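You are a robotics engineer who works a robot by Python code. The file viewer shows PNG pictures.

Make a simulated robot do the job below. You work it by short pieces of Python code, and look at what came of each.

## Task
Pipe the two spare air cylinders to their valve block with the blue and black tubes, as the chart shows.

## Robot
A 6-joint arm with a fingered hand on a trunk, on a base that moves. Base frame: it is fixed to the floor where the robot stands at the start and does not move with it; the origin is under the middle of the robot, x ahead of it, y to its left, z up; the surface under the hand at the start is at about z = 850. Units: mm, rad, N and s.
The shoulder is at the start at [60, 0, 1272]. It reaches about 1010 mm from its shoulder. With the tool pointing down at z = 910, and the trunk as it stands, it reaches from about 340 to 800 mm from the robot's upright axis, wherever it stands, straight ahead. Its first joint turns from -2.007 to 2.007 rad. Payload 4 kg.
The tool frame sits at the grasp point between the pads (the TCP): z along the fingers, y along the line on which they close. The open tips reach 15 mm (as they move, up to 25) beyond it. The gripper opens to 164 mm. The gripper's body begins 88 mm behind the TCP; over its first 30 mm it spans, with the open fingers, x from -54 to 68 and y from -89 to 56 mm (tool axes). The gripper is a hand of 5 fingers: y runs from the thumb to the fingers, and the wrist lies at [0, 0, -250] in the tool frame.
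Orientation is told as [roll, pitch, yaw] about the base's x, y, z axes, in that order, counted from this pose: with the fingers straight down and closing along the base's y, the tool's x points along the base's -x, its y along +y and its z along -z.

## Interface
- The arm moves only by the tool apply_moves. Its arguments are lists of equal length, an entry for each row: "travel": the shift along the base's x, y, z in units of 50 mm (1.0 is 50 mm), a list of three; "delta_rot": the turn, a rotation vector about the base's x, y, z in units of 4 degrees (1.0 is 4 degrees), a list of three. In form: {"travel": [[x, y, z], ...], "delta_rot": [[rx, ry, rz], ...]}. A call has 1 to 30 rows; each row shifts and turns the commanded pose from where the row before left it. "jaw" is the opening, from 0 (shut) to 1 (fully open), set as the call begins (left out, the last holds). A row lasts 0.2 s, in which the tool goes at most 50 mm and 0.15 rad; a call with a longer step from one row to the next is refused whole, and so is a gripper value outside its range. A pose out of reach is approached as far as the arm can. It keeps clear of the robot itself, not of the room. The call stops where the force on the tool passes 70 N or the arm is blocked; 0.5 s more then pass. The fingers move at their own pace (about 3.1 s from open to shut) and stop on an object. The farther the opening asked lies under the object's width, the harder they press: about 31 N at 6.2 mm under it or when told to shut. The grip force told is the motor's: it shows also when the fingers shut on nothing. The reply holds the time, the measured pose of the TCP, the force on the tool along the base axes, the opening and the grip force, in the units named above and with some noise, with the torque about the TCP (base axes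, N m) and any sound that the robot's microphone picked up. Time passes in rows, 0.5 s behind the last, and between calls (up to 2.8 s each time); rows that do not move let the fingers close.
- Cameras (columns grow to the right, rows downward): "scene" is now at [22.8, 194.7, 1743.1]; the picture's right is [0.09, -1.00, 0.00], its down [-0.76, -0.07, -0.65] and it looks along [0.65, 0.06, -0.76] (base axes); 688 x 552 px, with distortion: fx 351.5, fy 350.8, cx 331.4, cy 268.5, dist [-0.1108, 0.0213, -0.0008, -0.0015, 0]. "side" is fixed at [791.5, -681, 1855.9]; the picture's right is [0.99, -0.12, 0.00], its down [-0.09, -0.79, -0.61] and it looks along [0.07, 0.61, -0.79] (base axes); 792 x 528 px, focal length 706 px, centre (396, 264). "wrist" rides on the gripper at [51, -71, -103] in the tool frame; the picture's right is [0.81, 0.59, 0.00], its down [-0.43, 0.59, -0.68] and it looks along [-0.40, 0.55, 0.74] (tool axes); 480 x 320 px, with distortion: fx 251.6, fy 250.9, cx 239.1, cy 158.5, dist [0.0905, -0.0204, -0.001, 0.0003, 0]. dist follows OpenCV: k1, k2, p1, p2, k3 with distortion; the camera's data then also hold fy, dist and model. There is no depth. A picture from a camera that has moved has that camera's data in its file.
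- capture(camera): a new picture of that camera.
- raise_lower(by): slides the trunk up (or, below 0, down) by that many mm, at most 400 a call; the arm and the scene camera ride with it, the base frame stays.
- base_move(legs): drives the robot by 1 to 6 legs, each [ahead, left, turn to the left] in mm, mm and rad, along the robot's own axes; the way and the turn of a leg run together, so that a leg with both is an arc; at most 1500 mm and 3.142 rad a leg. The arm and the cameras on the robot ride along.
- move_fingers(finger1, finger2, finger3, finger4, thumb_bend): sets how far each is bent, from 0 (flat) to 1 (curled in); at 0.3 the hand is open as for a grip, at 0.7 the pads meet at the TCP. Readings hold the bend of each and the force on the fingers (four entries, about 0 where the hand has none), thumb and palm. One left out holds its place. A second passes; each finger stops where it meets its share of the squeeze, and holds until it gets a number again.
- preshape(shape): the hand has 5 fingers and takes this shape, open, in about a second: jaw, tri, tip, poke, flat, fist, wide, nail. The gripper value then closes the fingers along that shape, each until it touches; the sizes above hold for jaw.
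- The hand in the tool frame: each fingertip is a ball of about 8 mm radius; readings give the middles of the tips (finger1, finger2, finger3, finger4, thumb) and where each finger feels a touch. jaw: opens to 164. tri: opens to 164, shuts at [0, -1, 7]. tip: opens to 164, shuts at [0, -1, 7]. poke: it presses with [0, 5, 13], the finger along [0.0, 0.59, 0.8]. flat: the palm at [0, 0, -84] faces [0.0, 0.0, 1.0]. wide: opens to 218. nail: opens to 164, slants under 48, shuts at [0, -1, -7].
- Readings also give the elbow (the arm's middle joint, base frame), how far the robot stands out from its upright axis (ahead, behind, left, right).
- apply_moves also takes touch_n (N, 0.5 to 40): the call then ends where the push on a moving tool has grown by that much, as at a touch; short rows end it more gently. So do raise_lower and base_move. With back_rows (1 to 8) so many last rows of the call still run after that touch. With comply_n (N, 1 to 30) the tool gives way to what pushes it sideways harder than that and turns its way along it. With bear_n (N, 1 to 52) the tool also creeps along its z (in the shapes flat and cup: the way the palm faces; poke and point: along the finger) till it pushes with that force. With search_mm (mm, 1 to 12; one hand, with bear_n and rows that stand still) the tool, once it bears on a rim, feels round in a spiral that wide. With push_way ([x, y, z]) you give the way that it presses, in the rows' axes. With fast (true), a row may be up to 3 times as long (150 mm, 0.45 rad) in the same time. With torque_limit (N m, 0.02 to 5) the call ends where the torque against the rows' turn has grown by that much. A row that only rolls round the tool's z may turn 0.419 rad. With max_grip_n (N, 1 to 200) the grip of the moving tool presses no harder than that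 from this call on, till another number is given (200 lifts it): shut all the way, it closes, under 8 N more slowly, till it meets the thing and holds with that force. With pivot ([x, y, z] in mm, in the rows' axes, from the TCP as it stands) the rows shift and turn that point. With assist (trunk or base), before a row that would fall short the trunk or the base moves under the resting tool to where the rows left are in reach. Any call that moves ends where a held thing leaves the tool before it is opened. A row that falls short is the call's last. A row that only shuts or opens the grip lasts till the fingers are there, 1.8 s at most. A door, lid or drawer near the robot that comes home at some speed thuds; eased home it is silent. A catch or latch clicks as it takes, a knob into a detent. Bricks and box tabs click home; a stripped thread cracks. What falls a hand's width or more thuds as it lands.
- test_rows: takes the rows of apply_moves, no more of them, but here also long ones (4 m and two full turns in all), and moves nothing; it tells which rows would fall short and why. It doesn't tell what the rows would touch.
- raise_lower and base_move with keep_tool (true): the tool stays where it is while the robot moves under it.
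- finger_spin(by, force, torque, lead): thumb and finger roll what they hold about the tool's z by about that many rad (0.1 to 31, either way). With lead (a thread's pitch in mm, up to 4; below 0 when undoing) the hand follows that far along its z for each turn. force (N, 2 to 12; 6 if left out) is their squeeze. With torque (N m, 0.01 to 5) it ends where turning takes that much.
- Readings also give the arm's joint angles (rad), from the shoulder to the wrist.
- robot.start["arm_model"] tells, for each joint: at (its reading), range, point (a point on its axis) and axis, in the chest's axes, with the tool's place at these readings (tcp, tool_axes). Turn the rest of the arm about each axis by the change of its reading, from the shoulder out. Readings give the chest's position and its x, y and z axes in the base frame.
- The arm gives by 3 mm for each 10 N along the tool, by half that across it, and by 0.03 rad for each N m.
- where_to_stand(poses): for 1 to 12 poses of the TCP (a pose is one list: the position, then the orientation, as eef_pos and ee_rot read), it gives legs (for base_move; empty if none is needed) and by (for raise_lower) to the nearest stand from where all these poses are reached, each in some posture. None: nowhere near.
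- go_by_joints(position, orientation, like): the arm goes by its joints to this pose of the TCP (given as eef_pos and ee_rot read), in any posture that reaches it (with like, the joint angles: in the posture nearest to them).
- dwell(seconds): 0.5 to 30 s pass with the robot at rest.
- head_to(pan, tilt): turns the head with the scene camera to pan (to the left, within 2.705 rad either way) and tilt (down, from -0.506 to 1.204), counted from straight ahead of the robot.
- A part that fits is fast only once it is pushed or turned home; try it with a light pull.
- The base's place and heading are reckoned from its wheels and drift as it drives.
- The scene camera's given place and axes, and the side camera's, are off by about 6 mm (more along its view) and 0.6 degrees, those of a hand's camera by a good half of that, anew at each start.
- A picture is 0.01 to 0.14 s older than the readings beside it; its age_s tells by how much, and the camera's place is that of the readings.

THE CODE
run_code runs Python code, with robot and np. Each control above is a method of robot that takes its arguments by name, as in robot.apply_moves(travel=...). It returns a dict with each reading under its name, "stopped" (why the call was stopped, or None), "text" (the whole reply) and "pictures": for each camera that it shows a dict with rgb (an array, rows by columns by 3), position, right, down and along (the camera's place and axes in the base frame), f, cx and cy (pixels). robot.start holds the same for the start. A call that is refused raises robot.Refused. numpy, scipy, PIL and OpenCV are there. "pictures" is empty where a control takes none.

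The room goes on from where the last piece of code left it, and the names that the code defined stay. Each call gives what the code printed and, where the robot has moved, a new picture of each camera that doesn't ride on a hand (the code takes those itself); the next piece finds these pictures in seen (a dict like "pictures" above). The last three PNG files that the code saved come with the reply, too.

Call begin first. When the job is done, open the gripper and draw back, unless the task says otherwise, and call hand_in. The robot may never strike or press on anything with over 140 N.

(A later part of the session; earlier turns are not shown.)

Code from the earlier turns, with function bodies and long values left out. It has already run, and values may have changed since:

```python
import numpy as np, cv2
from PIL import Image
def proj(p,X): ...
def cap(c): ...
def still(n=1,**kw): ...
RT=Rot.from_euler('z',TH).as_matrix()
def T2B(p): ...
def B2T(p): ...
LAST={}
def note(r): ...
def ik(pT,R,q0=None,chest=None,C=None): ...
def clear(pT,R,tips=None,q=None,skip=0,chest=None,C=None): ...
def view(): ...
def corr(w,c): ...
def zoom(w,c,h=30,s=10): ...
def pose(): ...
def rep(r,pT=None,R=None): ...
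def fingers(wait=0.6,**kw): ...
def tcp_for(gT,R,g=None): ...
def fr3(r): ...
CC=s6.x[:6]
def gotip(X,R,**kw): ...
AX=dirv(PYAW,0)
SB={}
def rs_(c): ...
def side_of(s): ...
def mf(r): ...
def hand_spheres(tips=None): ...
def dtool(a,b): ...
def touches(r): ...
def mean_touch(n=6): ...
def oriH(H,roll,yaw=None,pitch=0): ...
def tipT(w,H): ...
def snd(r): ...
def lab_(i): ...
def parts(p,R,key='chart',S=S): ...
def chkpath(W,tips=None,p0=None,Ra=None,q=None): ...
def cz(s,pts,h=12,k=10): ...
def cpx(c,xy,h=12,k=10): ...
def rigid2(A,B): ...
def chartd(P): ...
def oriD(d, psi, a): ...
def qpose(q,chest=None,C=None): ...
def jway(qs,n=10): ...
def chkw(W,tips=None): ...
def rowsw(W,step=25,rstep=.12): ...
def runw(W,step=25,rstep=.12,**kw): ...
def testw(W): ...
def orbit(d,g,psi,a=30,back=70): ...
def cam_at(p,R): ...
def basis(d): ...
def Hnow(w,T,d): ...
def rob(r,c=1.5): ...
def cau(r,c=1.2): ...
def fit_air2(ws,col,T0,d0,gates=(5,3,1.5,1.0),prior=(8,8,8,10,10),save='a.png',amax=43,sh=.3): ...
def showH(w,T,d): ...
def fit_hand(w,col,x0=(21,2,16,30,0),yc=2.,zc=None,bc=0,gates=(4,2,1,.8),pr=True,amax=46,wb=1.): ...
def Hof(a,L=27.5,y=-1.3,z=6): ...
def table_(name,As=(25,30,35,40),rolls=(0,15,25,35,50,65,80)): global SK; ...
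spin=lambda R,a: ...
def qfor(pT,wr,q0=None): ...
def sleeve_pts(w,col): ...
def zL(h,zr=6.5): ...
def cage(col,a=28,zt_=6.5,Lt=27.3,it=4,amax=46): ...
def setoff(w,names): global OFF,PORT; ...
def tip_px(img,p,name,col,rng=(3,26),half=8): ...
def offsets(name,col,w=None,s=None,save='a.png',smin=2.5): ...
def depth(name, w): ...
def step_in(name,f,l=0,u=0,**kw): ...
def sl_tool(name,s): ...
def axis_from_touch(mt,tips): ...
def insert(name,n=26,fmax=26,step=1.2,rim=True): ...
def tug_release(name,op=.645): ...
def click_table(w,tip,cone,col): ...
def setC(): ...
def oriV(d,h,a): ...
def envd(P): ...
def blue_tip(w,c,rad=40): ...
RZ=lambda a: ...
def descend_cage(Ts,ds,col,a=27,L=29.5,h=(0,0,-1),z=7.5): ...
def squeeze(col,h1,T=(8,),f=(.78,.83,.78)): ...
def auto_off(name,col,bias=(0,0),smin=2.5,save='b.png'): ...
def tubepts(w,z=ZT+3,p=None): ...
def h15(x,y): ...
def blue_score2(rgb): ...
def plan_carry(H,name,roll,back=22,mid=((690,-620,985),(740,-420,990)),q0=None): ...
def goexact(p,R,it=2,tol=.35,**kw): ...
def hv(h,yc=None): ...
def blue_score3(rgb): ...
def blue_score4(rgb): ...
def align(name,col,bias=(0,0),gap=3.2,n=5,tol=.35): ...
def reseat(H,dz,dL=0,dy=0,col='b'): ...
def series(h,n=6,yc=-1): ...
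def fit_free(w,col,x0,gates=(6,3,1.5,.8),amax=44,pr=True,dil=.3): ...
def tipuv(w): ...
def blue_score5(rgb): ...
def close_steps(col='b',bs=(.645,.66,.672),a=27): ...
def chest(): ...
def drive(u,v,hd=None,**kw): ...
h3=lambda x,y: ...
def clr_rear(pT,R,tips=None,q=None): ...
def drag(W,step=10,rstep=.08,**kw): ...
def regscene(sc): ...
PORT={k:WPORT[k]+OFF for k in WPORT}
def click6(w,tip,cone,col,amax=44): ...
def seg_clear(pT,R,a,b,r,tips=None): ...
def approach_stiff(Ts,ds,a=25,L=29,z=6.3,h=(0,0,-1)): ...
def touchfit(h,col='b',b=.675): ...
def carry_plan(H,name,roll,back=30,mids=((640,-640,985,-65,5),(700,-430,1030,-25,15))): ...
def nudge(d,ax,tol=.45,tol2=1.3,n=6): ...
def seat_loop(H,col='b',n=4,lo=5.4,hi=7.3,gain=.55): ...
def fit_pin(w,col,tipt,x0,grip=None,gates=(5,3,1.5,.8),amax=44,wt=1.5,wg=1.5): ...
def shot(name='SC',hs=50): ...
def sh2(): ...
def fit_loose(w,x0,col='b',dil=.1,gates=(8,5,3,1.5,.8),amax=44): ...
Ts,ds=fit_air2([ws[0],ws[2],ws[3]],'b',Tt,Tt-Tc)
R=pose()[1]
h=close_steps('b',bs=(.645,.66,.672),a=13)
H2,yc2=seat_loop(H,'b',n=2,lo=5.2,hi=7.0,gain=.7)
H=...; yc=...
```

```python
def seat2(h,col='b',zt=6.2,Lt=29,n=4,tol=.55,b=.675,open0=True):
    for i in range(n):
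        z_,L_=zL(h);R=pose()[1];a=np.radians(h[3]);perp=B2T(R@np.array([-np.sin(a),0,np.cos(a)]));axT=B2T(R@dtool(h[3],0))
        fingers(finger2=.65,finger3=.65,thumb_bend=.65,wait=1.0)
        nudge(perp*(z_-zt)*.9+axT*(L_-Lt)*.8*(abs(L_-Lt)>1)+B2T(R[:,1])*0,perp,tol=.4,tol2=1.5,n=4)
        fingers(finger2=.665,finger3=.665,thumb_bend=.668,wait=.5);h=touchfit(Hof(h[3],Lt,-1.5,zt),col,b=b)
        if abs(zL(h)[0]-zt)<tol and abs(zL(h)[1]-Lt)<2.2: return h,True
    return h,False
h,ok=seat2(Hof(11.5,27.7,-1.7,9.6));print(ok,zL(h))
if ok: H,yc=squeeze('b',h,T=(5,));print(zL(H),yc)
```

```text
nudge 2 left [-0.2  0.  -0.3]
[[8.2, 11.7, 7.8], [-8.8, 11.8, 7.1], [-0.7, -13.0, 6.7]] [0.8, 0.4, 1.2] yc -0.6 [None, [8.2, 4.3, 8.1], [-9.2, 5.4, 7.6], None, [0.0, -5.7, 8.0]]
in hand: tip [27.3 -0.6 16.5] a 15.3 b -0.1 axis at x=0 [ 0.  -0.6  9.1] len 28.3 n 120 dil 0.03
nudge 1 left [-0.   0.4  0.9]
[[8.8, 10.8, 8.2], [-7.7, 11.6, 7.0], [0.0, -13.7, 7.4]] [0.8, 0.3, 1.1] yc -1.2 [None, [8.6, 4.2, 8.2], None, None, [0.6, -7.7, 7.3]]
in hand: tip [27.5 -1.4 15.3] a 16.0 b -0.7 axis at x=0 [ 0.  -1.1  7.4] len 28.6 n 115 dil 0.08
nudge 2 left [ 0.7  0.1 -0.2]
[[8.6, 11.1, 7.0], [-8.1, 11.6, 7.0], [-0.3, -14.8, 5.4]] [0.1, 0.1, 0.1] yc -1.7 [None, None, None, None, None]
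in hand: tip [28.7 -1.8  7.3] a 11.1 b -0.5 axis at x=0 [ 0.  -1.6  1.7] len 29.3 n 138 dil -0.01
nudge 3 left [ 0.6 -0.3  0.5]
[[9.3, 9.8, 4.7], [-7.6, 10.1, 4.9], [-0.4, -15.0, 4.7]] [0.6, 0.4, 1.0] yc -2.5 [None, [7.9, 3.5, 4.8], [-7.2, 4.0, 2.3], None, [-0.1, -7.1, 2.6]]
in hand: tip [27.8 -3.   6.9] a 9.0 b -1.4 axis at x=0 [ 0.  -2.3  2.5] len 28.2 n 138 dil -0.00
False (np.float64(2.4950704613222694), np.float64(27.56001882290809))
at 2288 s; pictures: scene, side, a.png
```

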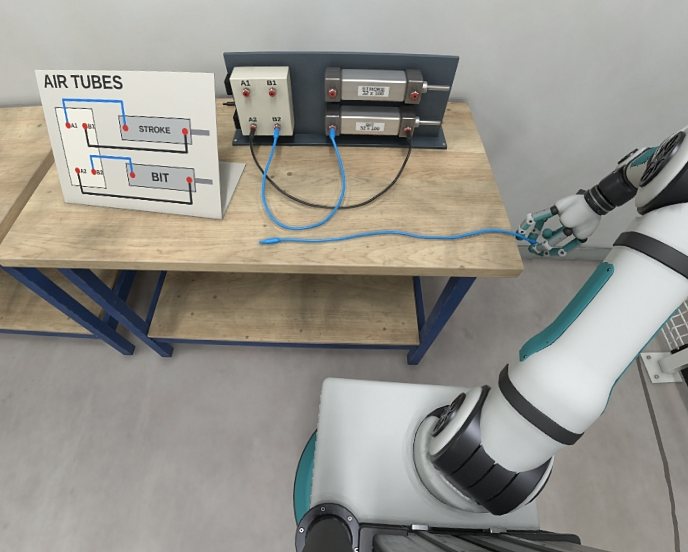

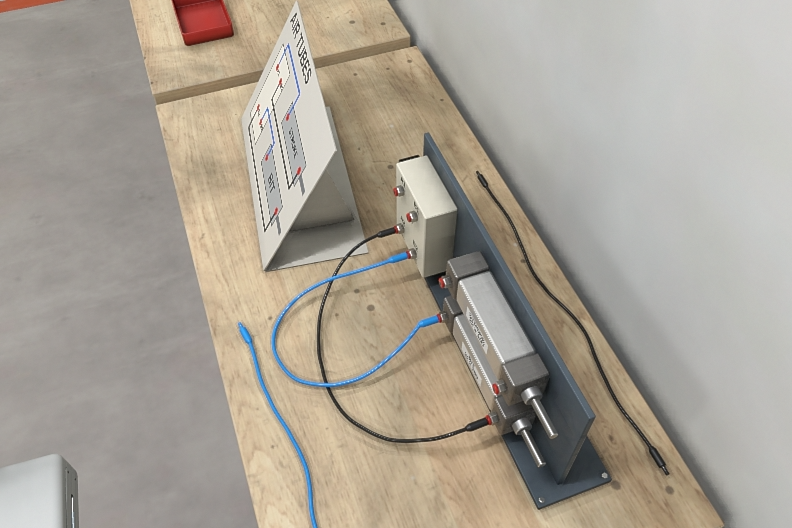

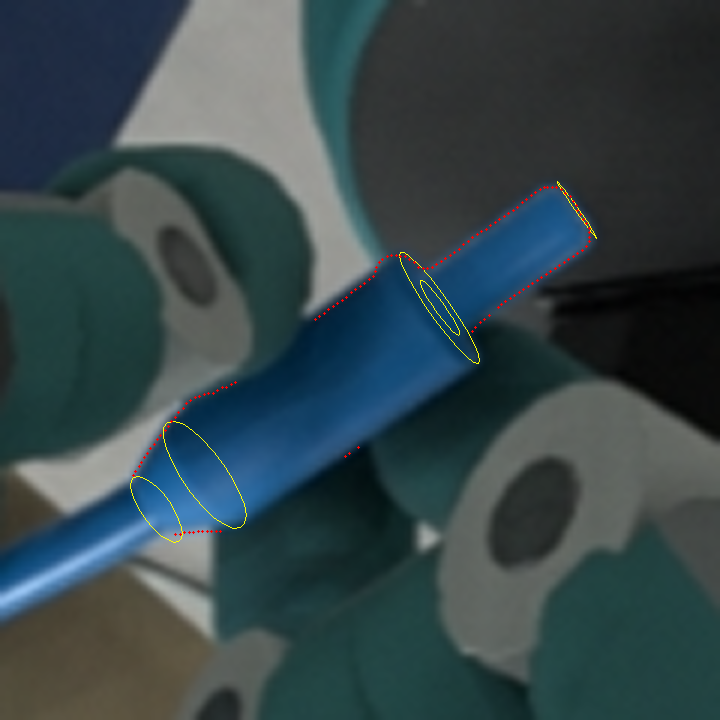

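```python
r=fingers(finger2=.635,finger3=.635,thumb_bend=.635,wait=.5)
h=Hof(12,28.5,-1.5,4)
for i in range(8):
    w=view();h,im=fit_hand(w,'b',x0=h,yc=-1.5,gates=(5,3,1.5,.8),pr=False);print(LAST['clock'],np.round(zL(h),1),h[3].round(1),B2T(w['eef']),tipT(w,h))
Image.fromarray(im).save('a.png');fr3(LAST)
```

```text
2289.9 [ 2.  27.9] 4.6 [ 647.38 -741.53  825.3 ] [ 652.24 -763.25  809.54]
2290.4 [ 2.  27.9] 4.5 [ 647.38 -741.53  825.3 ] [ 652.26 -763.25  809.53]
2290.9 [ 1.9 27.9] 4.6 [ 647.38 -741.53  825.3 ] [ 652.22 -763.25  809.5 ]
2291.5 [ 1.9 27.9] 4.5 [ 647.38 -741.53  825.3 ] [ 652.28 -763.28  809.55]
2292.0 [ 1.9 27.9] 4.6 [ 647.38 -741.53  825.3 ] [ 652.27 -763.26  809.55]
2292.5 [ 2.  27.9] 4.5 [ 647.38 -741.53  825.3 ] [ 652.25 -763.21  809.55]
2293.0 [ 2.  27.9] 4.6 [ 647.38 -741.53  825.3 ] [ 652.27 -763.22  809.52]
2293.5 [ 1.9 27.9] 4.4 [ 647.38 -741.53  825.3 ] [ 652.3  -763.29  809.61]
open 49.0 grip 0.0 tips [[13.1, 18.1, 5.9], [-13.9, 18.2, 7.6], [-0.3, -22.5, 5.7]] ff [0.0, 0.0, 0.0, 0.0, 0.0, 0.0] F [-0.3 -0.  -0.5] []
at 2294 s; pictures: scene, side, a.png
```

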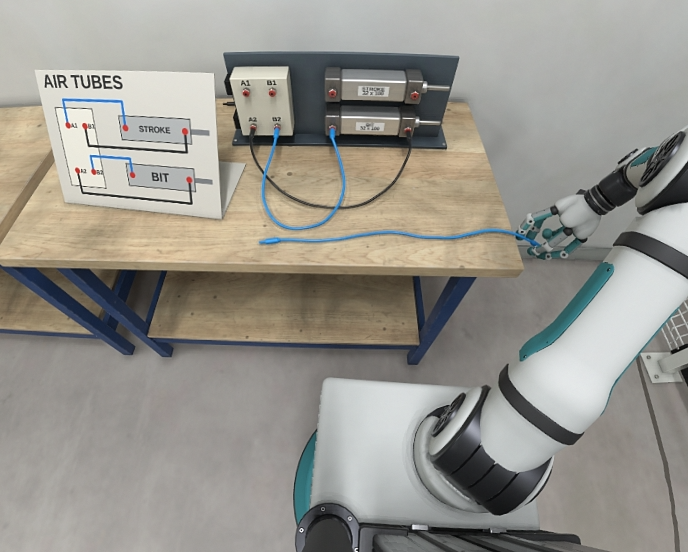

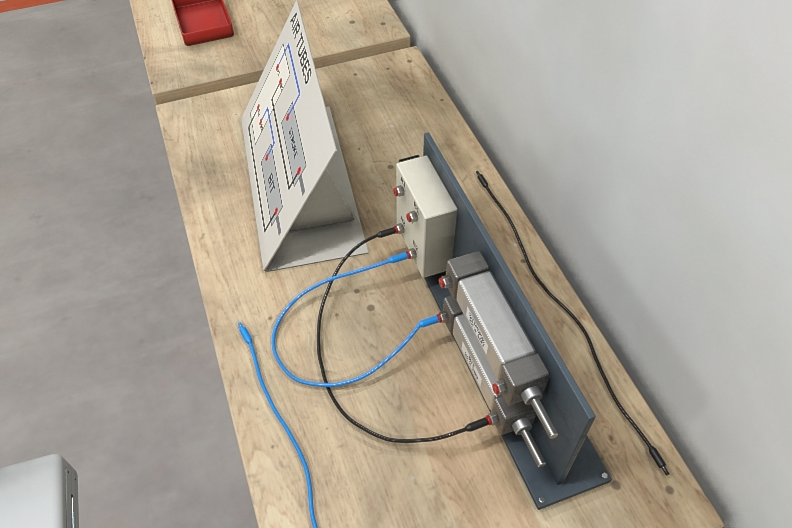

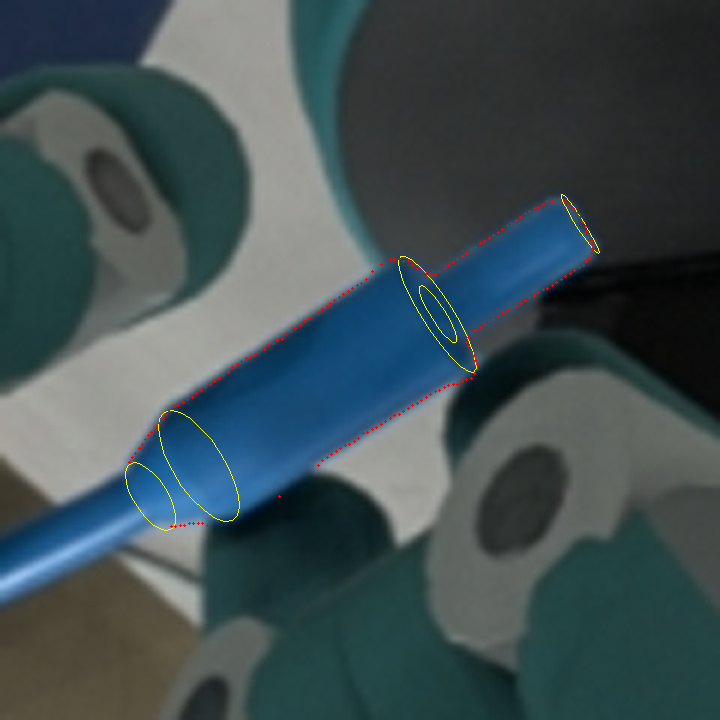

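```python
t=np.array(LAST['fingertips']);t[3]=[-48,-15.6,7.3];print(clear(*pose(),tips=t.tolist()))
r=fingers(finger4=.505,wait=1.5);print(r['fingertips'][3],r['finger forces'],mf(r))
w=view();h,im=fit_hand(w,'b',x0=h,yc=-1.5,gates=(6,3,1.5,.8));Image.fromarray(im).save('a.png');Image.fromarray(w['rgb']).resize((960,640),Image.LANCZOS).save('b.png')
h_,_=fit_free(w,'b',h,dil=.1)
```

```text
{'table': 4, 'panel': 279, 'fit': 332, 'chart': 661, 'wall': 439}
[-45.5, -14.6, 6.5] [0.0, 0.0, 0.1, 0.0, 0.1, 0.0] [ 0.2 -0.1 -0.1]
in hand: tip [26.3 -1.4 15.1] a 12.6 b 0.3 axis at x=0 [ 0.  -1.6  9.2] len 26.9 n 199 dil 0.13
free: tip [27.  -3.3 12.1] a 9.4 b -1.7 axis at x=0 [ 0.  -2.5  7.7] len 27.4 n 191 dil 0.04
at 2297 s; pictures: scene, side, a.png, b.png
```

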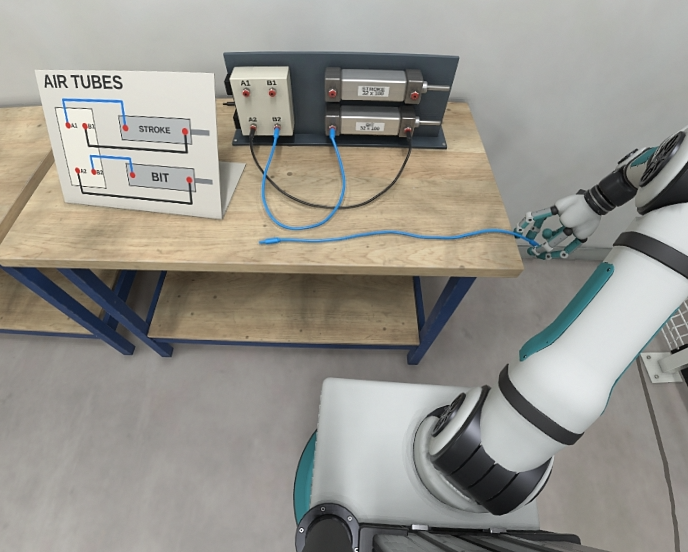

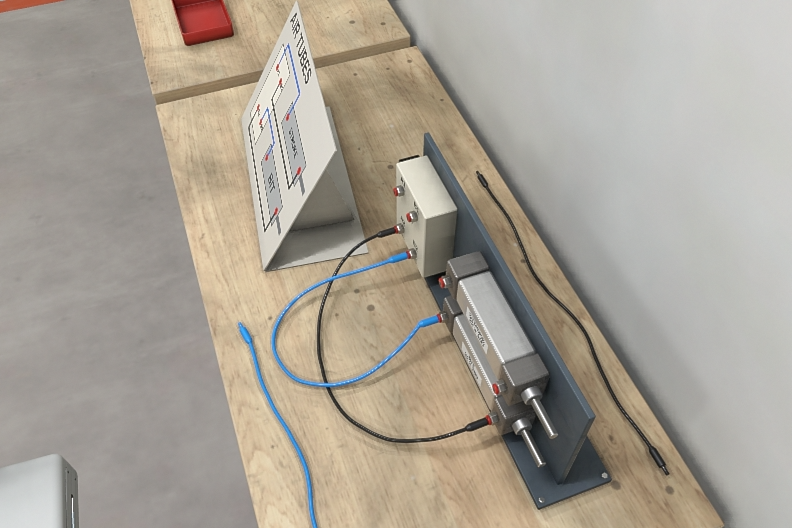

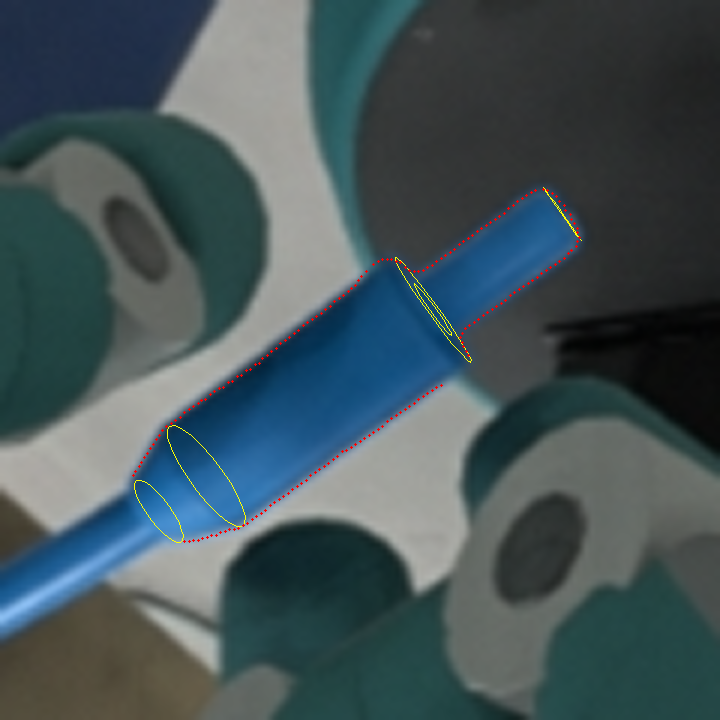

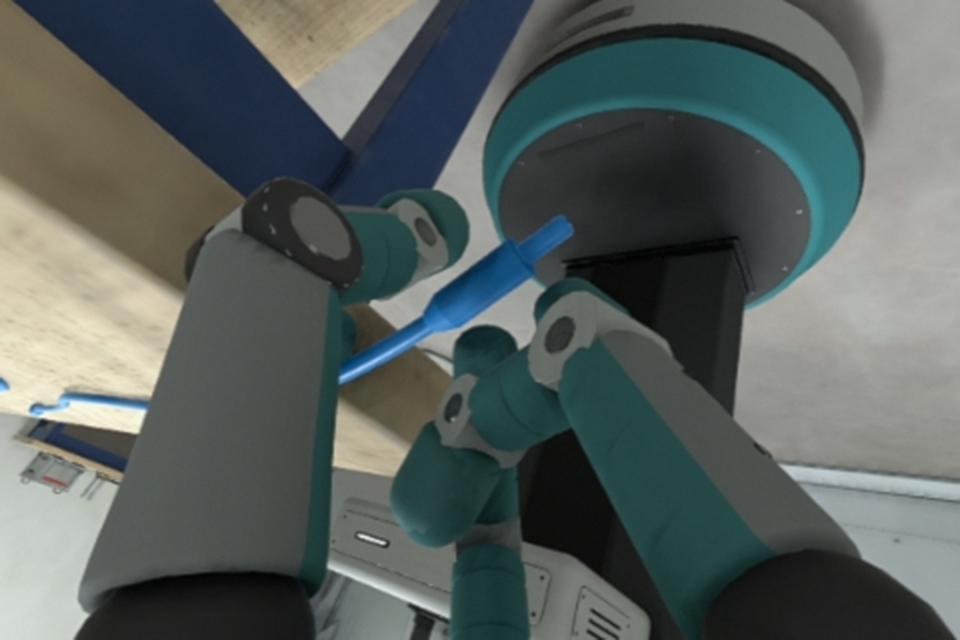

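```python
R=pose()[1];nudge(B2T(R[:,2])*1.0-B2T(R[:,0])*1.6-B2T(R[:,1])*.5,B2T(R[:,2]),tol=.5,tol2=1.5,n=3)
h=close_steps('b',bs=(.65,.665,.675),a=12);print(zL(h),touches(LAST),np.array(LAST['fingertips'])[[1,2,4]])
```

```text
nudge 1 left [0.9 1.1 0.3]
free: tip [27.9 -0.8 14.2] a 12.7 b 0.3 axis at x=0 [ 0.  -0.9  8. ] len 28.6 n 193 dil 0.10
0.65 [[10.6, 15.8, 5.9], [-10.8, 15.0, 6.7], [0.1, -18.2, 6.2]] [0.0, 0.0, 0.1] [ 0. -0.]
in hand: tip [28.2 -1.5 13.3] a 12.7 b 0.1 axis at x=0 [ 0.  -1.5  6.9] len 28.9 n 184 dil 0.06
0.665 [[9.5, 13.0, 6.5], [-10.8, 13.7, 6.2], [-0.1, -16.7, 5.8]] [0.0, 0.1, 0.0] [0.6 1.4]
in hand: tip [28.6 -1.6 11.6] a 11.2 b -0.2 axis at x=0 [ 0.  -1.4  6. ] len 29.2 n 162 dil 0.11
0.675 [[7.3, 11.6, 6.6], [-8.7, 11.3, 7.6], [0.0, -15.4, 6.3]] [0.2, 0.1, 0.3] [2.3 4.2]
in hand: tip [29.2 -1.7  8.4] a 9.9 b -0.6 axis at x=0 [ 0.  -1.4  3.3] len 29.7 n 143 dil -0.01
(np.float64(3.2902778170332976), np.float64(29.12750500050674)) [None, None, None, None, None] [[  7.3  11.6   6.6]
 [ -8.7  11.3   7.6]
 [  0.  -15.4   6.3]]
at 2303 s; pictures: scene, side, a.png
```

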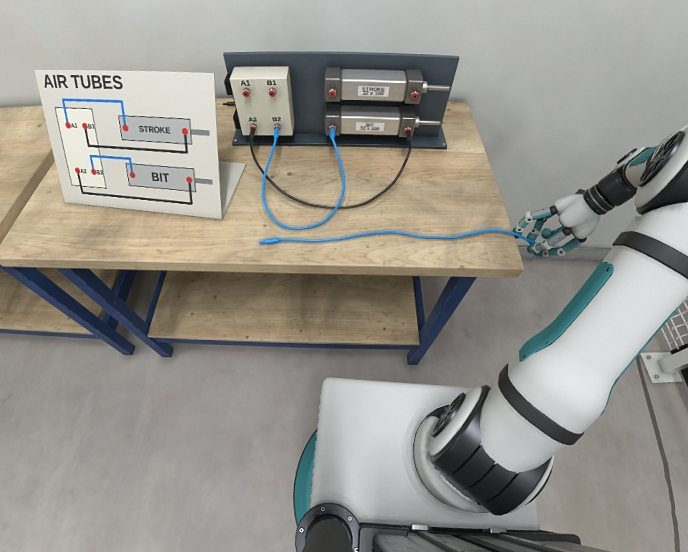

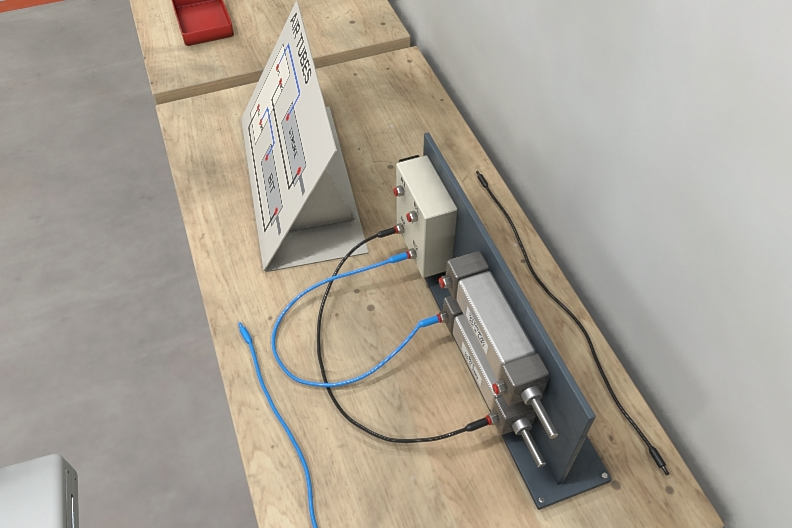

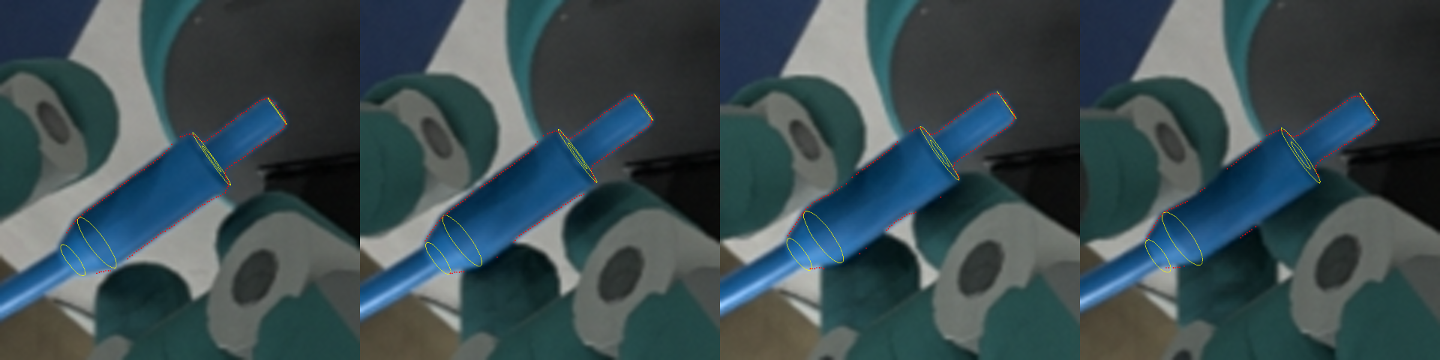

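```python
fingers(finger2=.635,finger3=.635,thumb_bend=.635,wait=1.)
R=pose()[1];p0=pose()[0];nudge(-B2T(R[:,2])*2.2-B2T(R[:,1])*1.6,B2T(R[:,2]),tol=.5,tol2=1.2,n=4);print('moved',R.T@T2B(pose()[0]-p0))
h=close_steps('b',bs=(.655,.667,.677),a=12);print(zL(h),touches(LAST),np.array(LAST['fingertips'])[[1,2,4]])
```

```text
nudge 1 left [ 1.  -0.3  0.3]
moved [-0.23 -0.67 -1.75]
free: tip [27.4 -0.7 14.7] a 12.0 b 0.0 axis at x=0 [ 0.  -0.7  8.8] len 28.0 n 194 dil 0.11
0.655 [[11.2, 15.6, 6.2], [-10.6, 13.7, 6.1], [0.0, -19.1, 6.8]] [0.0, 0.1, 0.0] [0. 0.]
in hand: tip [27.7 -1.5 13.6] a 12.6 b -0.1 axis at x=0 [ 0.  -1.5  7.4] len 28.4 n 192 dil 0.02
0.667 [[10.1, 13.5, 6.3], [-9.4, 12.4, 5.6], [0.8, -13.6, 6.9]] [0.0, 0.0, 0.2] [2.4 3.6]
in hand: tip [28.7 -1.9  8.9] a 8.5 b -1.2 axis at x=0 [ 0.  -1.3  4.6] len 29.0 n 130 dil -0.04
0.677 [[8.4, 11.8, 6.8], [-7.5, 10.8, 5.9], [0.7, -11.9, 7.6]] [2.8, 2.5, 5.0] [1.5 3.5]
in hand: tip [28.2 -1.7  9.6] a 10.7 b -0.5 axis at x=0 [ 0.  -1.4  4.2] len 28.7 n 98 dil 0.07
(np.float64(4.22684494762261), np.float64(28.256108606013512)) [None, [7.1, 5.7, 7.2], [-7.0, 6.4, 4.9], None, [-0.1, -6.1, 5.8]] [[  8.4  11.8   6.8]
 [ -7.5  10.8   5.9]
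 [  0.7 -11.9   7.6]]
at 2312 s; pictures: scene, side, a.png
```

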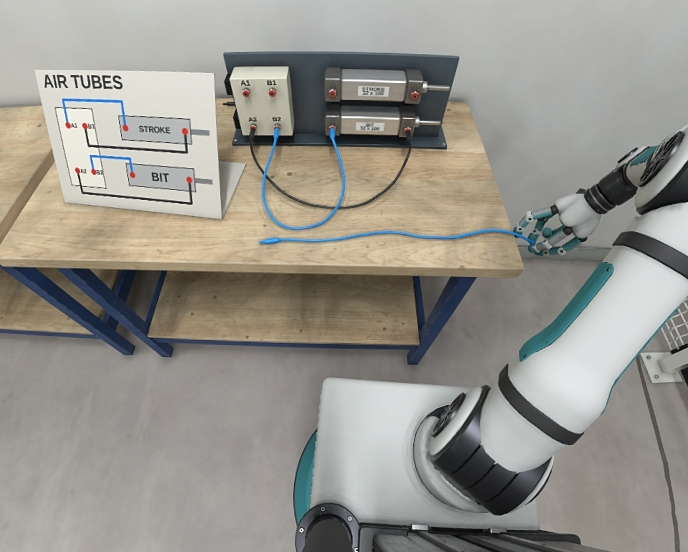

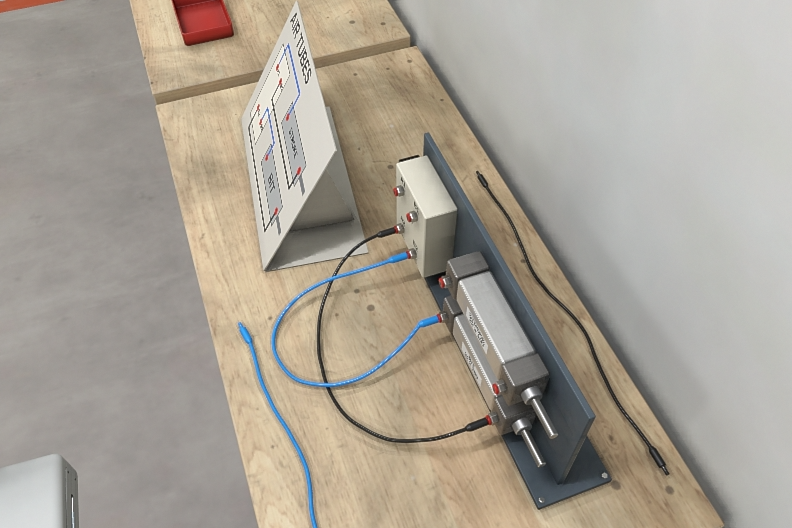

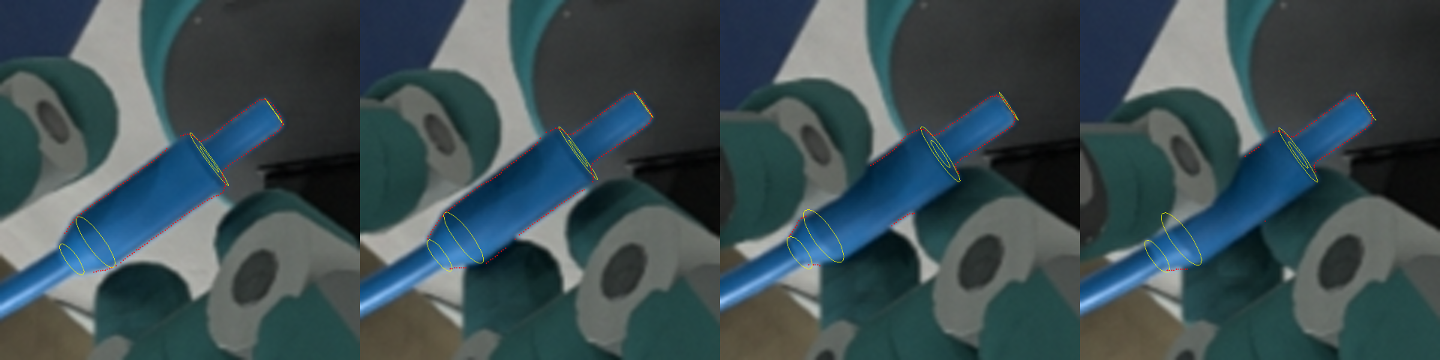

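```python
H,yc=squeeze('b',h,T=(5,));print(zL(H),yc)
SK=[PORT['SC']]
for roll in(0,10,20):
    Rp=oriH(H,roll);pe=tcp_for(PORT['SC']+AX*13,Rp,H[:3]);print(roll,clear(pe,Rp,LAST['fingertips']))
W=carry_plan(H,'SC',10,back=30,mids=((640,-640,985,-65,5),(700,-430,1030,-25,8)));ok=chkw(W,tips=LAST['fingertips']);print(ok)
```

```text
open 44.2 grip 15.6 tips [[8.2, 13.1, 6.1], [-6.6, 11.7, 7.0], [-0.3, -10.1, 6.4]] ff [0.0, 8.3, 7.9, 0.1, 15.0, 0.1] F [ 0.3 -0.5  0. ] ['touch: [-, [6.6, 7.2, 7.1], [-6.3, 7.4, 5.4], -, [-0.3, -4.9, 5.4]]']
in hand: tip [28.  -0.6  9.3] a 8.4 b -3.4 axis at x=0 [0.  1.1 5.2] len 28.4 n 91 dil 0.11
touch axis [[5.7, 2.0, 7.5], [-5.0, 2.1, 3.2], [-0.3, 0.4, 6.1]] z at x=0 [6.7 4.  6.1]
in hand: tip [27.9 -0.5  9.5] a 8.7 b -3.2 axis at x=0 [0.  1.1 5.2] len 28.3 n 92 dil 0.07
open 44.2 grip 14.7 tips [[8.2, 13.1, 6.1], [-6.6, 11.7, 7.0], [-0.3, -10.1, 6.4]] ff [0.1, 8.3, 8.0, 0.0, 14.9, 0.1] F [ 0.5 -0.2  0.5] ['touch: [-, [6.4, 7.2, 7.4], [-6.3, 7.7, 4.8], -, [0.3, -5.2, 6.3]]']
(np.float64(5.226870527337664), np.float64(28.121097313175337)) 1.0833333333333326
0 {'table': 151, 'panel': 3, 'fit': 79, 'chart': 161, 'wall': 269}
10 {'table': 154, 'panel': 2, 'fit': 77, 'chart': 182, 'wall': 268}
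20 {'table': 153, 'panel': 1, 'fit': 75, 'chart': 191, 'wall': 267}
[[ 0.65  0.53  0.    1.47  0.31  1.47  2.32]
 [ 0.33  0.08  0.    1.86  0.05  1.13  2.41]
 [-0.08  0.16  0.    1.66  0.11  1.24  2.12]
 [-0.33  0.58  0.    1.1   0.12  1.27  1.9 ]]
way {'table': 11, 'panel': 45, 'fit': 91, 'chart': 166, 'wall': 311} ikerr 0.0 margin -0.05 min|q5| 1.13 qend [-0.33  0.58  0.    1.1   0.12  1.27  1.9 ]
False
at 2324 s; pictures: scene, side, a.png
```

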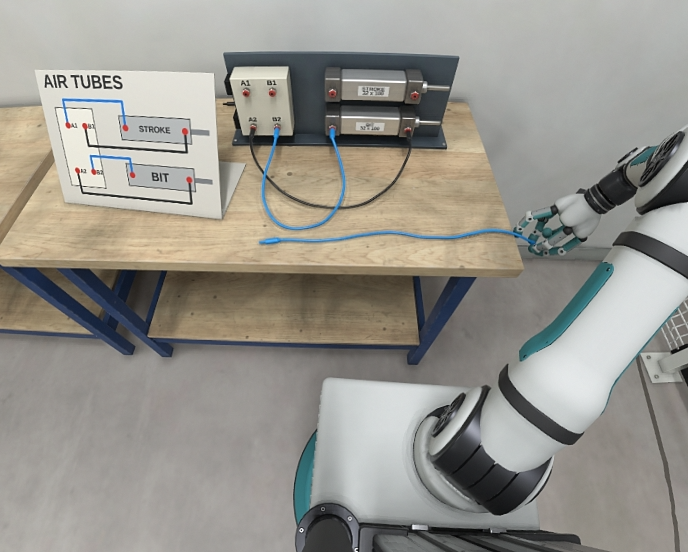

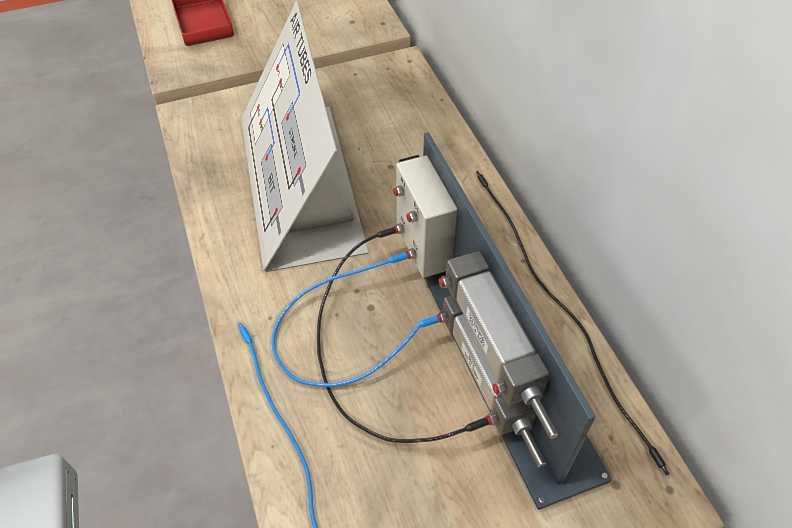

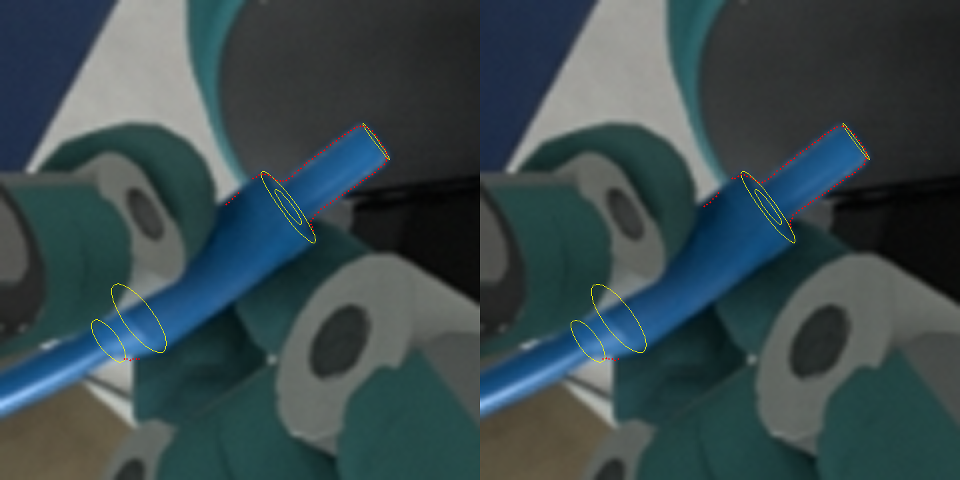

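```python
def sidevis(X,pT,R,tips=None):
    S=hand_spheres(tips);P=np.array(pT)+S[:,:3]@(RT.T@R).T;c=B2T(side_of(cap('side'))['position']) if 'SCP' not in globals() else SCP
    d=c-X;d/=np.linalg.norm(d);v=P-X;al=v@d;return round(float((np.linalg.norm(np.cross(v,d),axis=1)-S[:,3])[al>0].min()),1)
SCP=B2T(np.array(side_of(cap('side'))['position']))
for roll in(-15,-8,0,10,20):
    Rp=oriH(H,roll);pe=tcp_for(PORT['SC']-AX*4,Rp,H[:3]);print(roll,sidevis(PORT['SC']-AX*6,pe,Rp),end=' ');q,e=ik(tcp_for(PORT['SC']+AX*13,Rp,H[:3]),Rp,np.array([-.33,.58,0,1.1,.12,1.27,1.9]));print(q.round(2))
def carry2(H,name,roll,back=30,mids=((640,-640,975,-68,0),(700,-430,1030,-25,0))):
    p,R=pose();Rp=oriH(H,roll);pe=tcp_for(PORT[name]-AX*back,Rp,H[:3]);q=np.array(LAST['joint angles'])
    W0=[(p+[0,-10,18],R),(p+[0,-8,80],oriH(H,0,yaw=-84,pitch=-20))];q,e=ik(*W0[1],q);qs=[q]
    for u,v,z,yaw,rl in mids: q,e=ik([u,v,z],oriH(H,rl,yaw=yaw,pitch=-5),q);qs.append(q)
    q,e=ik(pe,Rp,q);qs.append(q);print(np.round(qs,2))
    return W0+jway(qs)
W=carry2(H,'SC',-5);ok=chkw(W,tips=LAST['fingertips']);print(ok,len(W))
```

```text
-15 -8.2 [-0.46  0.99  0.    0.42 -0.31  1.69  1.98]
-8 -6.6 [-0.42  0.89  0.    0.58 -0.19  1.58  1.98]
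0 -2.8 [-0.37  0.82  0.    0.7  -0.06  1.48  1.95]
10 -4.3 [-0.31  0.75  0.    0.83  0.12  1.38  1.89]
20 -4.0 [-0.25  0.7   0.    0.93  0.31  1.29  1.8 ]
[[ 0.57  0.42  0.    1.63  0.16  1.22  2.45]
 [ 0.28  0.11  0.    1.86 -0.06  1.14  2.55]
 [-0.15  0.18  0.    1.64 -0.05  1.28  2.22]
 [-0.43  0.66  0.    0.97 -0.15  1.41  2.01]]
way {'table': 10, 'panel': 45, 'fit': 93, 'chart': 131, 'wall': 312} ikerr 0.0 margin 0.00 min|q5| 1.14 qend [-0.43  0.66  0.    0.97 -0.15  1.41  2.01]
False 9
at 2324 s; pictures: none, as the robot has not moved
```

```python
Rp=oriH(H,0);pe=tcp_for(PORT['SC']+AX*13,Rp,H[:3])
ch0=np.array(LAST['chest position'])
for dz in(0,60,120,180):
    print(dz,ik(pe-[0,0,dz],Rp,np.array([-.33,.58,0,1.1,.12,1.27,1.9]))[0].round(2),ik(pose()[0]-[0,0,dz],pose()[1],np.array(LAST['joint angles']))[0].round(2))
S=hand_spheres(None)
for roll in(-5,0,5,10,30,45):
  for pit in(0,4):
    Rp=oriH(H,roll,pitch=pit);pe=tcp_for(PORT['SC']-AX*4,Rp,H[:3]);X=PORT['SC']-AX*5;P=pe+S[:,:3]@(RT.T@Rp).T;d=SCP-X;d/=np.linalg.norm(d);v=P-X;m=np.linalg.norm(np.cross(v,d),axis=1)-S[:,3];m[v@d<0]=99;print(roll,pit,m.min().round(1),m.argmin(),S[m.argmin()])
```

```text
0 [-0.37  0.82  0.    0.7  -0.06  1.48  1.95] [0.64 0.63 0.   1.57 0.33 1.27 2.26]
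60 [-0.37  0.8   0.    0.88 -0.06  1.32  1.96] [0.64 0.73 0.   1.58 0.34 1.17 2.22]
120 [-0.37  0.82  0.    1.   -0.06  1.18  1.97] [0.64 0.84 0.   1.56 0.36 1.08 2.19]
180 [-0.37  0.87  0.    1.07 -0.07  1.07  1.98] [0.64 0.96 0.   1.52 0.38 1.   2.15]
-5 0 -5.7 21 [ 25.    34.41 -29.95  10.25]
-5 4 -7.4 19 [ 27.15  37.37 -37.48  10.5 ]
0 0 -3.6 18 [ 26.1   35.92 -50.86  10.5 ]
0 4 -7.2 18 [ 26.1   35.92 -50.86  10.5 ]
5 0 -3.8 18 [ 26.1   35.92 -50.86  10.5 ]
5 4 -6.5 18 [ 26.1   35.92 -50.86  10.5 ]
10 0 -4.1 17 [ 25.04  34.46 -64.24  10.5 ]
10 4 -7.4 17 [ 25.04  34.46 -64.24  10.5 ]
30 0 -46.4 132 [   0.    0. -250.   66.]
30 4 -43.5 132 [   0.    0. -250.   66.]
45 0 -19.8 132 [   0.    0. -250.   66.]
45 4 -15.2 132 [   0.    0. -250.   66.]
at 2324 s; pictures: none, as the robot has not moved
```

```python
p,R=pose();W0=[(p+[0,-10,18],R),(p+[0,-5,60],oriH(H,0,yaw=-84,pitch=-22))]
if chkw(W0,tips=LAST['fingertips']):
    r=runw(W0,step=12,rstep=.06);fr3(r)
    q=np.array(LAST['joint angles']);W1=[(np.array([648,-690,900.]),oriH(H,0,yaw=-80,pitch=-10))]
    if not r['stopped'] and chkw(W1,tips=LAST['fingertips']):
        r=runw(W1,step=15,rstep=.06);r=note(robot.raise_lower(by=120));rep(r);fr3(r)
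        w=view();H,im=fit_hand(w,'b',x0=H,yc=yc,gates=(3,1.5,.8),wb=.4);Image.fromarray(im).save('a.png')
        Rp=oriH(H,3);pe=tcp_for(PORT['SC']-AX*30,Rp,H[:3]);qs=[np.array(LAST['joint angles'])]
        for u,v,z,yaw,rl in[(655,-600,1010,-60,0),(715,-420,1030,-25,0)]: qs.append(ik([u,v,z],oriH(H,rl,yaw=yaw,pitch=-5),qs[-1])[0])
        qs.append(ik(pe,Rp,qs[-1])[0]);print(np.round(qs,2));W=jway(qs);ok=chkw(W,tips=LAST['fingertips'])
        if ok and r['finger forces'][4]>8:
            r=runw(W,step=22,rstep=.08);fr3(r);still(3)
            w=view();H,im=fit_hand(w,'b',x0=H,yc=yc,gates=(3,1.5,.8),wb=.4);Image.fromarray(im).save('b.png');Image.fromarray(w['rgb']).resize((960,640),Image.LANCZOS).save('c.png')
```

```text
way {'table': 10, 'panel': 282, 'fit': 327, 'chart': 662, 'wall': 439} ikerr 0.0 margin 0.10 min|q5| 1.21 qend [0.58 0.46 0.   1.63 0.18 1.21 2.43]
at [ 650.5 -744.5  886.1] F [ 0.   0.2 -0.7] err [ 1.8 -0.  -0.5] rot 0.14deg q [0.58 0.46 0.   1.63 0.18 1.21 2.43] 
open 44.2 grip 15.7 tips [[8.2, 13.1, 6.1], [-6.6, 11.7, 7.0], [-0.3, -10.1, 6.4]] ff [0.0, 8.4, 7.9, 0.0, 14.7, 0.1] F [ 0.   0.2 -0.7] ['touch: [-, [6.7, 6.8, 7.6], [-6.1, 6.9, 5.9], -, [0.1, -4.8, 5.2]]']
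way {'table': 32, 'panel': 260, 'fit': 286, 'chart': 598, 'wall': 441} ikerr 0.0 margin 0.25 min|q5| 1.05 qend [0.41 0.29 0.   1.82 0.01 1.05 2.6 ]
at [ 648.2 -690.4  900.4] F [-0.5  0.3 -0.5] err [ 0.2 -0.4  0.4] rot 0.29deg q [0.41 0.29 0.   1.82 0.02 1.05 2.59] 
at [ 648.5 -690.  1020.8] F [-0.1 -0.1 -0.5] q [0.41 0.29 0.   1.82 0.02 1.04 2.59] 
open 44.2 grip 16.1 tips [[8.2, 13.1, 6.1], [-6.6, 11.7, 7.0], [-0.3, -10.1, 6.4]] ff [0.0, 8.4, 7.8, 0.0, 14.8, 0.0] F [-0.1 -0.1 -0.5] ['touch: [-, [7.1, 6.5, 7.6], [-6.2, 7.1, 6.0], -, [0.2, -5.5, 6.2]]']
in hand: tip [28.  -0.3  9.1] a 7.5 b -2.9 axis at x=0 [0.  1.1 5.4] len 28.3 n 95 dil 0.20
[[ 0.41  0.29  0.    1.82  0.02  1.04  2.59]
 [ 0.2   0.22  0.    1.95 -0.05  0.95  2.48]
 [-0.16  0.33  0.    1.75 -0.04  1.03  2.22]
 [-0.37  0.68  0.    1.24  0.    1.09  1.95]]
way {'table': 141, 'panel': 44, 'fit': 92, 'chart': 151, 'wall': 309} ikerr 0.0 margin 0.32 min|q5| 0.95 qend [-0.37  0.68  0.    1.24  0.    1.09  1.95]
at [ 824.1 -248.3 1024.5] F [-0.7  0.6 -0.6] err [-0.2  0.1 -0. ] rot 0.40deg q [-0.37  0.66  0.    1.25  0.01  1.08  1.95] 
open 44.0 grip 16.2 tips [[8.2, 13.1, 6.1], [-6.2, 11.8, 6.8], [0.3, -8.3, 6.0]] ff [0.0, 8.9, 8.8, 0.1, 14.9, 0.1] F [-0.7  0.6 -0.6] ['touch: [-, [6.0, 8.4, 7.6], [-5.2, 7.4, 6.1], -, [-0.2, -5.0, 5.6]]']
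in hand: tip [26.8  1.2 14.6] a 20.5 b 0.1 axis at x=0 [0.  1.2 4.6] len 28.6 n 99 dil -0.27
at 2338 s; pictures: scene, side, a.png, b.png, c.png
```

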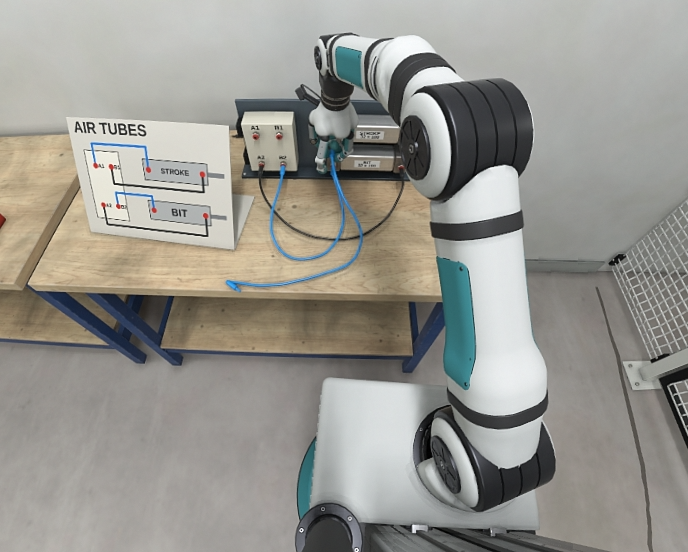

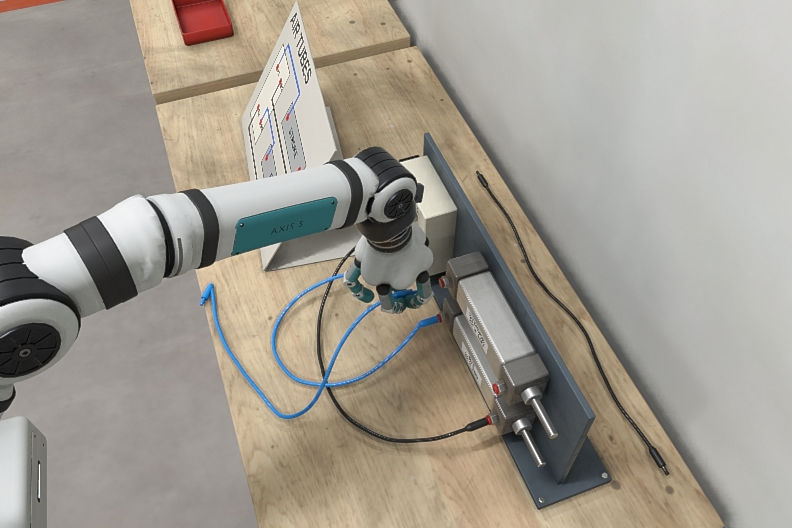

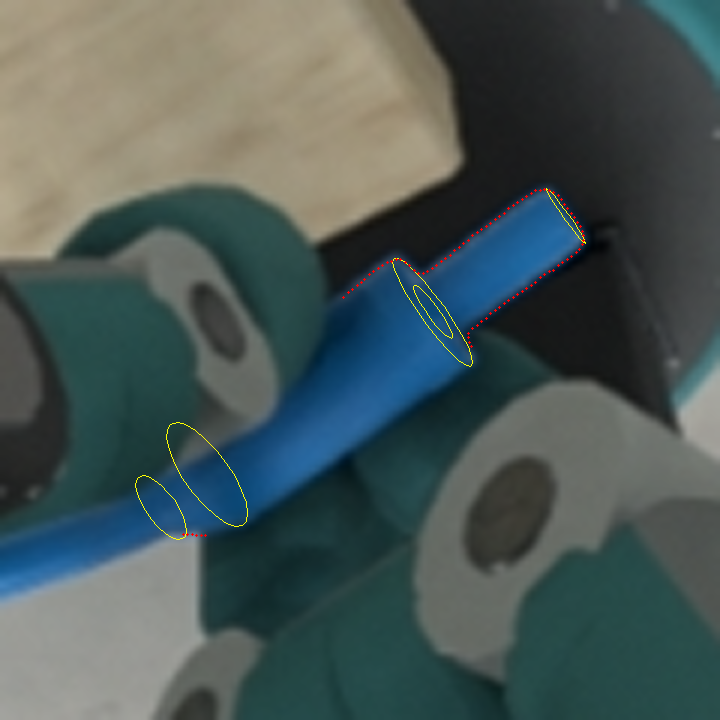

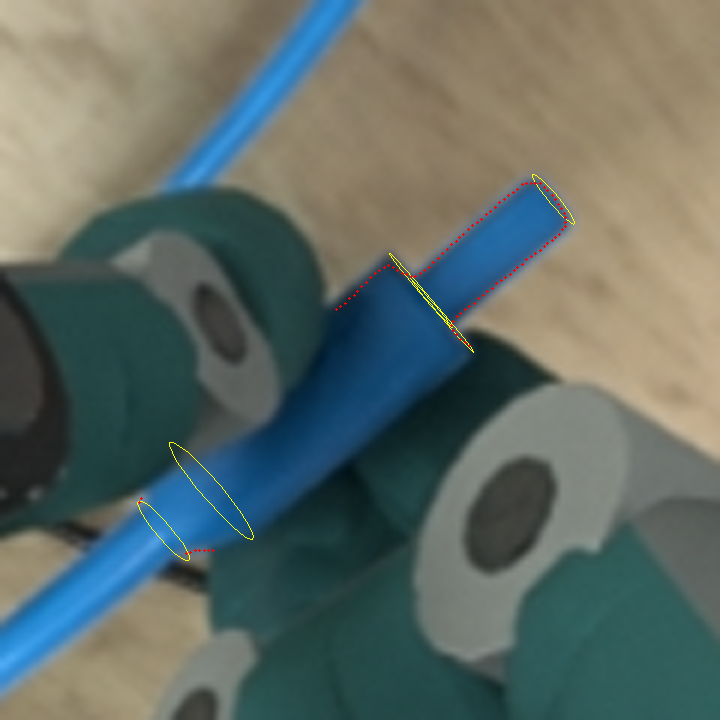

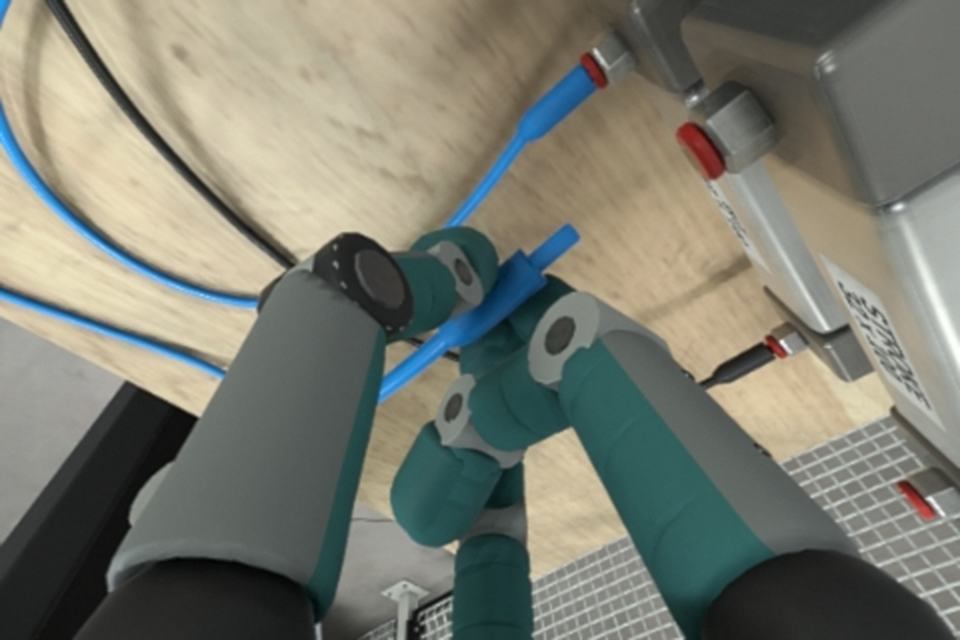

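```python
Rp=oriH(H,5);r=gotip(PORT['SC']-AX*8,Rp,step=7,rstep=.08);r=still(2)
w=view();H,im=fit_hand(w,'b',x0=H,yc=yc,gates=(3,1.5,.8),wb=.4);print(tipT(w,H)-PORT['SC'],B2T(w['R']@dtool(*H[3:])))
s=cap('side');o=offsets('SC','b',w=w,s=s,save='b.png')
p=corr(w,CC);c=proj(p,T2B(PORT['SC']-AX*8));a=zoom(w,c,50,6);b=zoom(s,SB['SC']-[6,-1],30,10);Image.fromarray(np.hstack([a,b])).save('a.png')
```

```text
at [ 845.3 -247.4 1022.2] F [-0.6  0.1 -0.3] err [ 0.4  0.3 -1.3] rot 0.44deg q [-0.37  0.58  0.    1.43 -0.05  0.77  1.94] 
in hand: tip [26.6  1.7 15. ] a 21.5 b 1.0 axis at x=0 [0.  1.2 4.5] len 28.6 n 100 dil -0.24
[-7.69 -0.39 -1.7 ] [ 1.    0.03 -0.02]
  gap 9.8 lat -0.40 ang 0.2 n 37 J(left,up) [-0.88  0.48]
  gap 21.0 lat 4.67 ang -0.0 n 14 J(left,up) [-0.83 -0.56]
  tip offset (left,up): [-2.3 -5. ]
at 2344 s; pictures: scene, side, b.png, a.png
```

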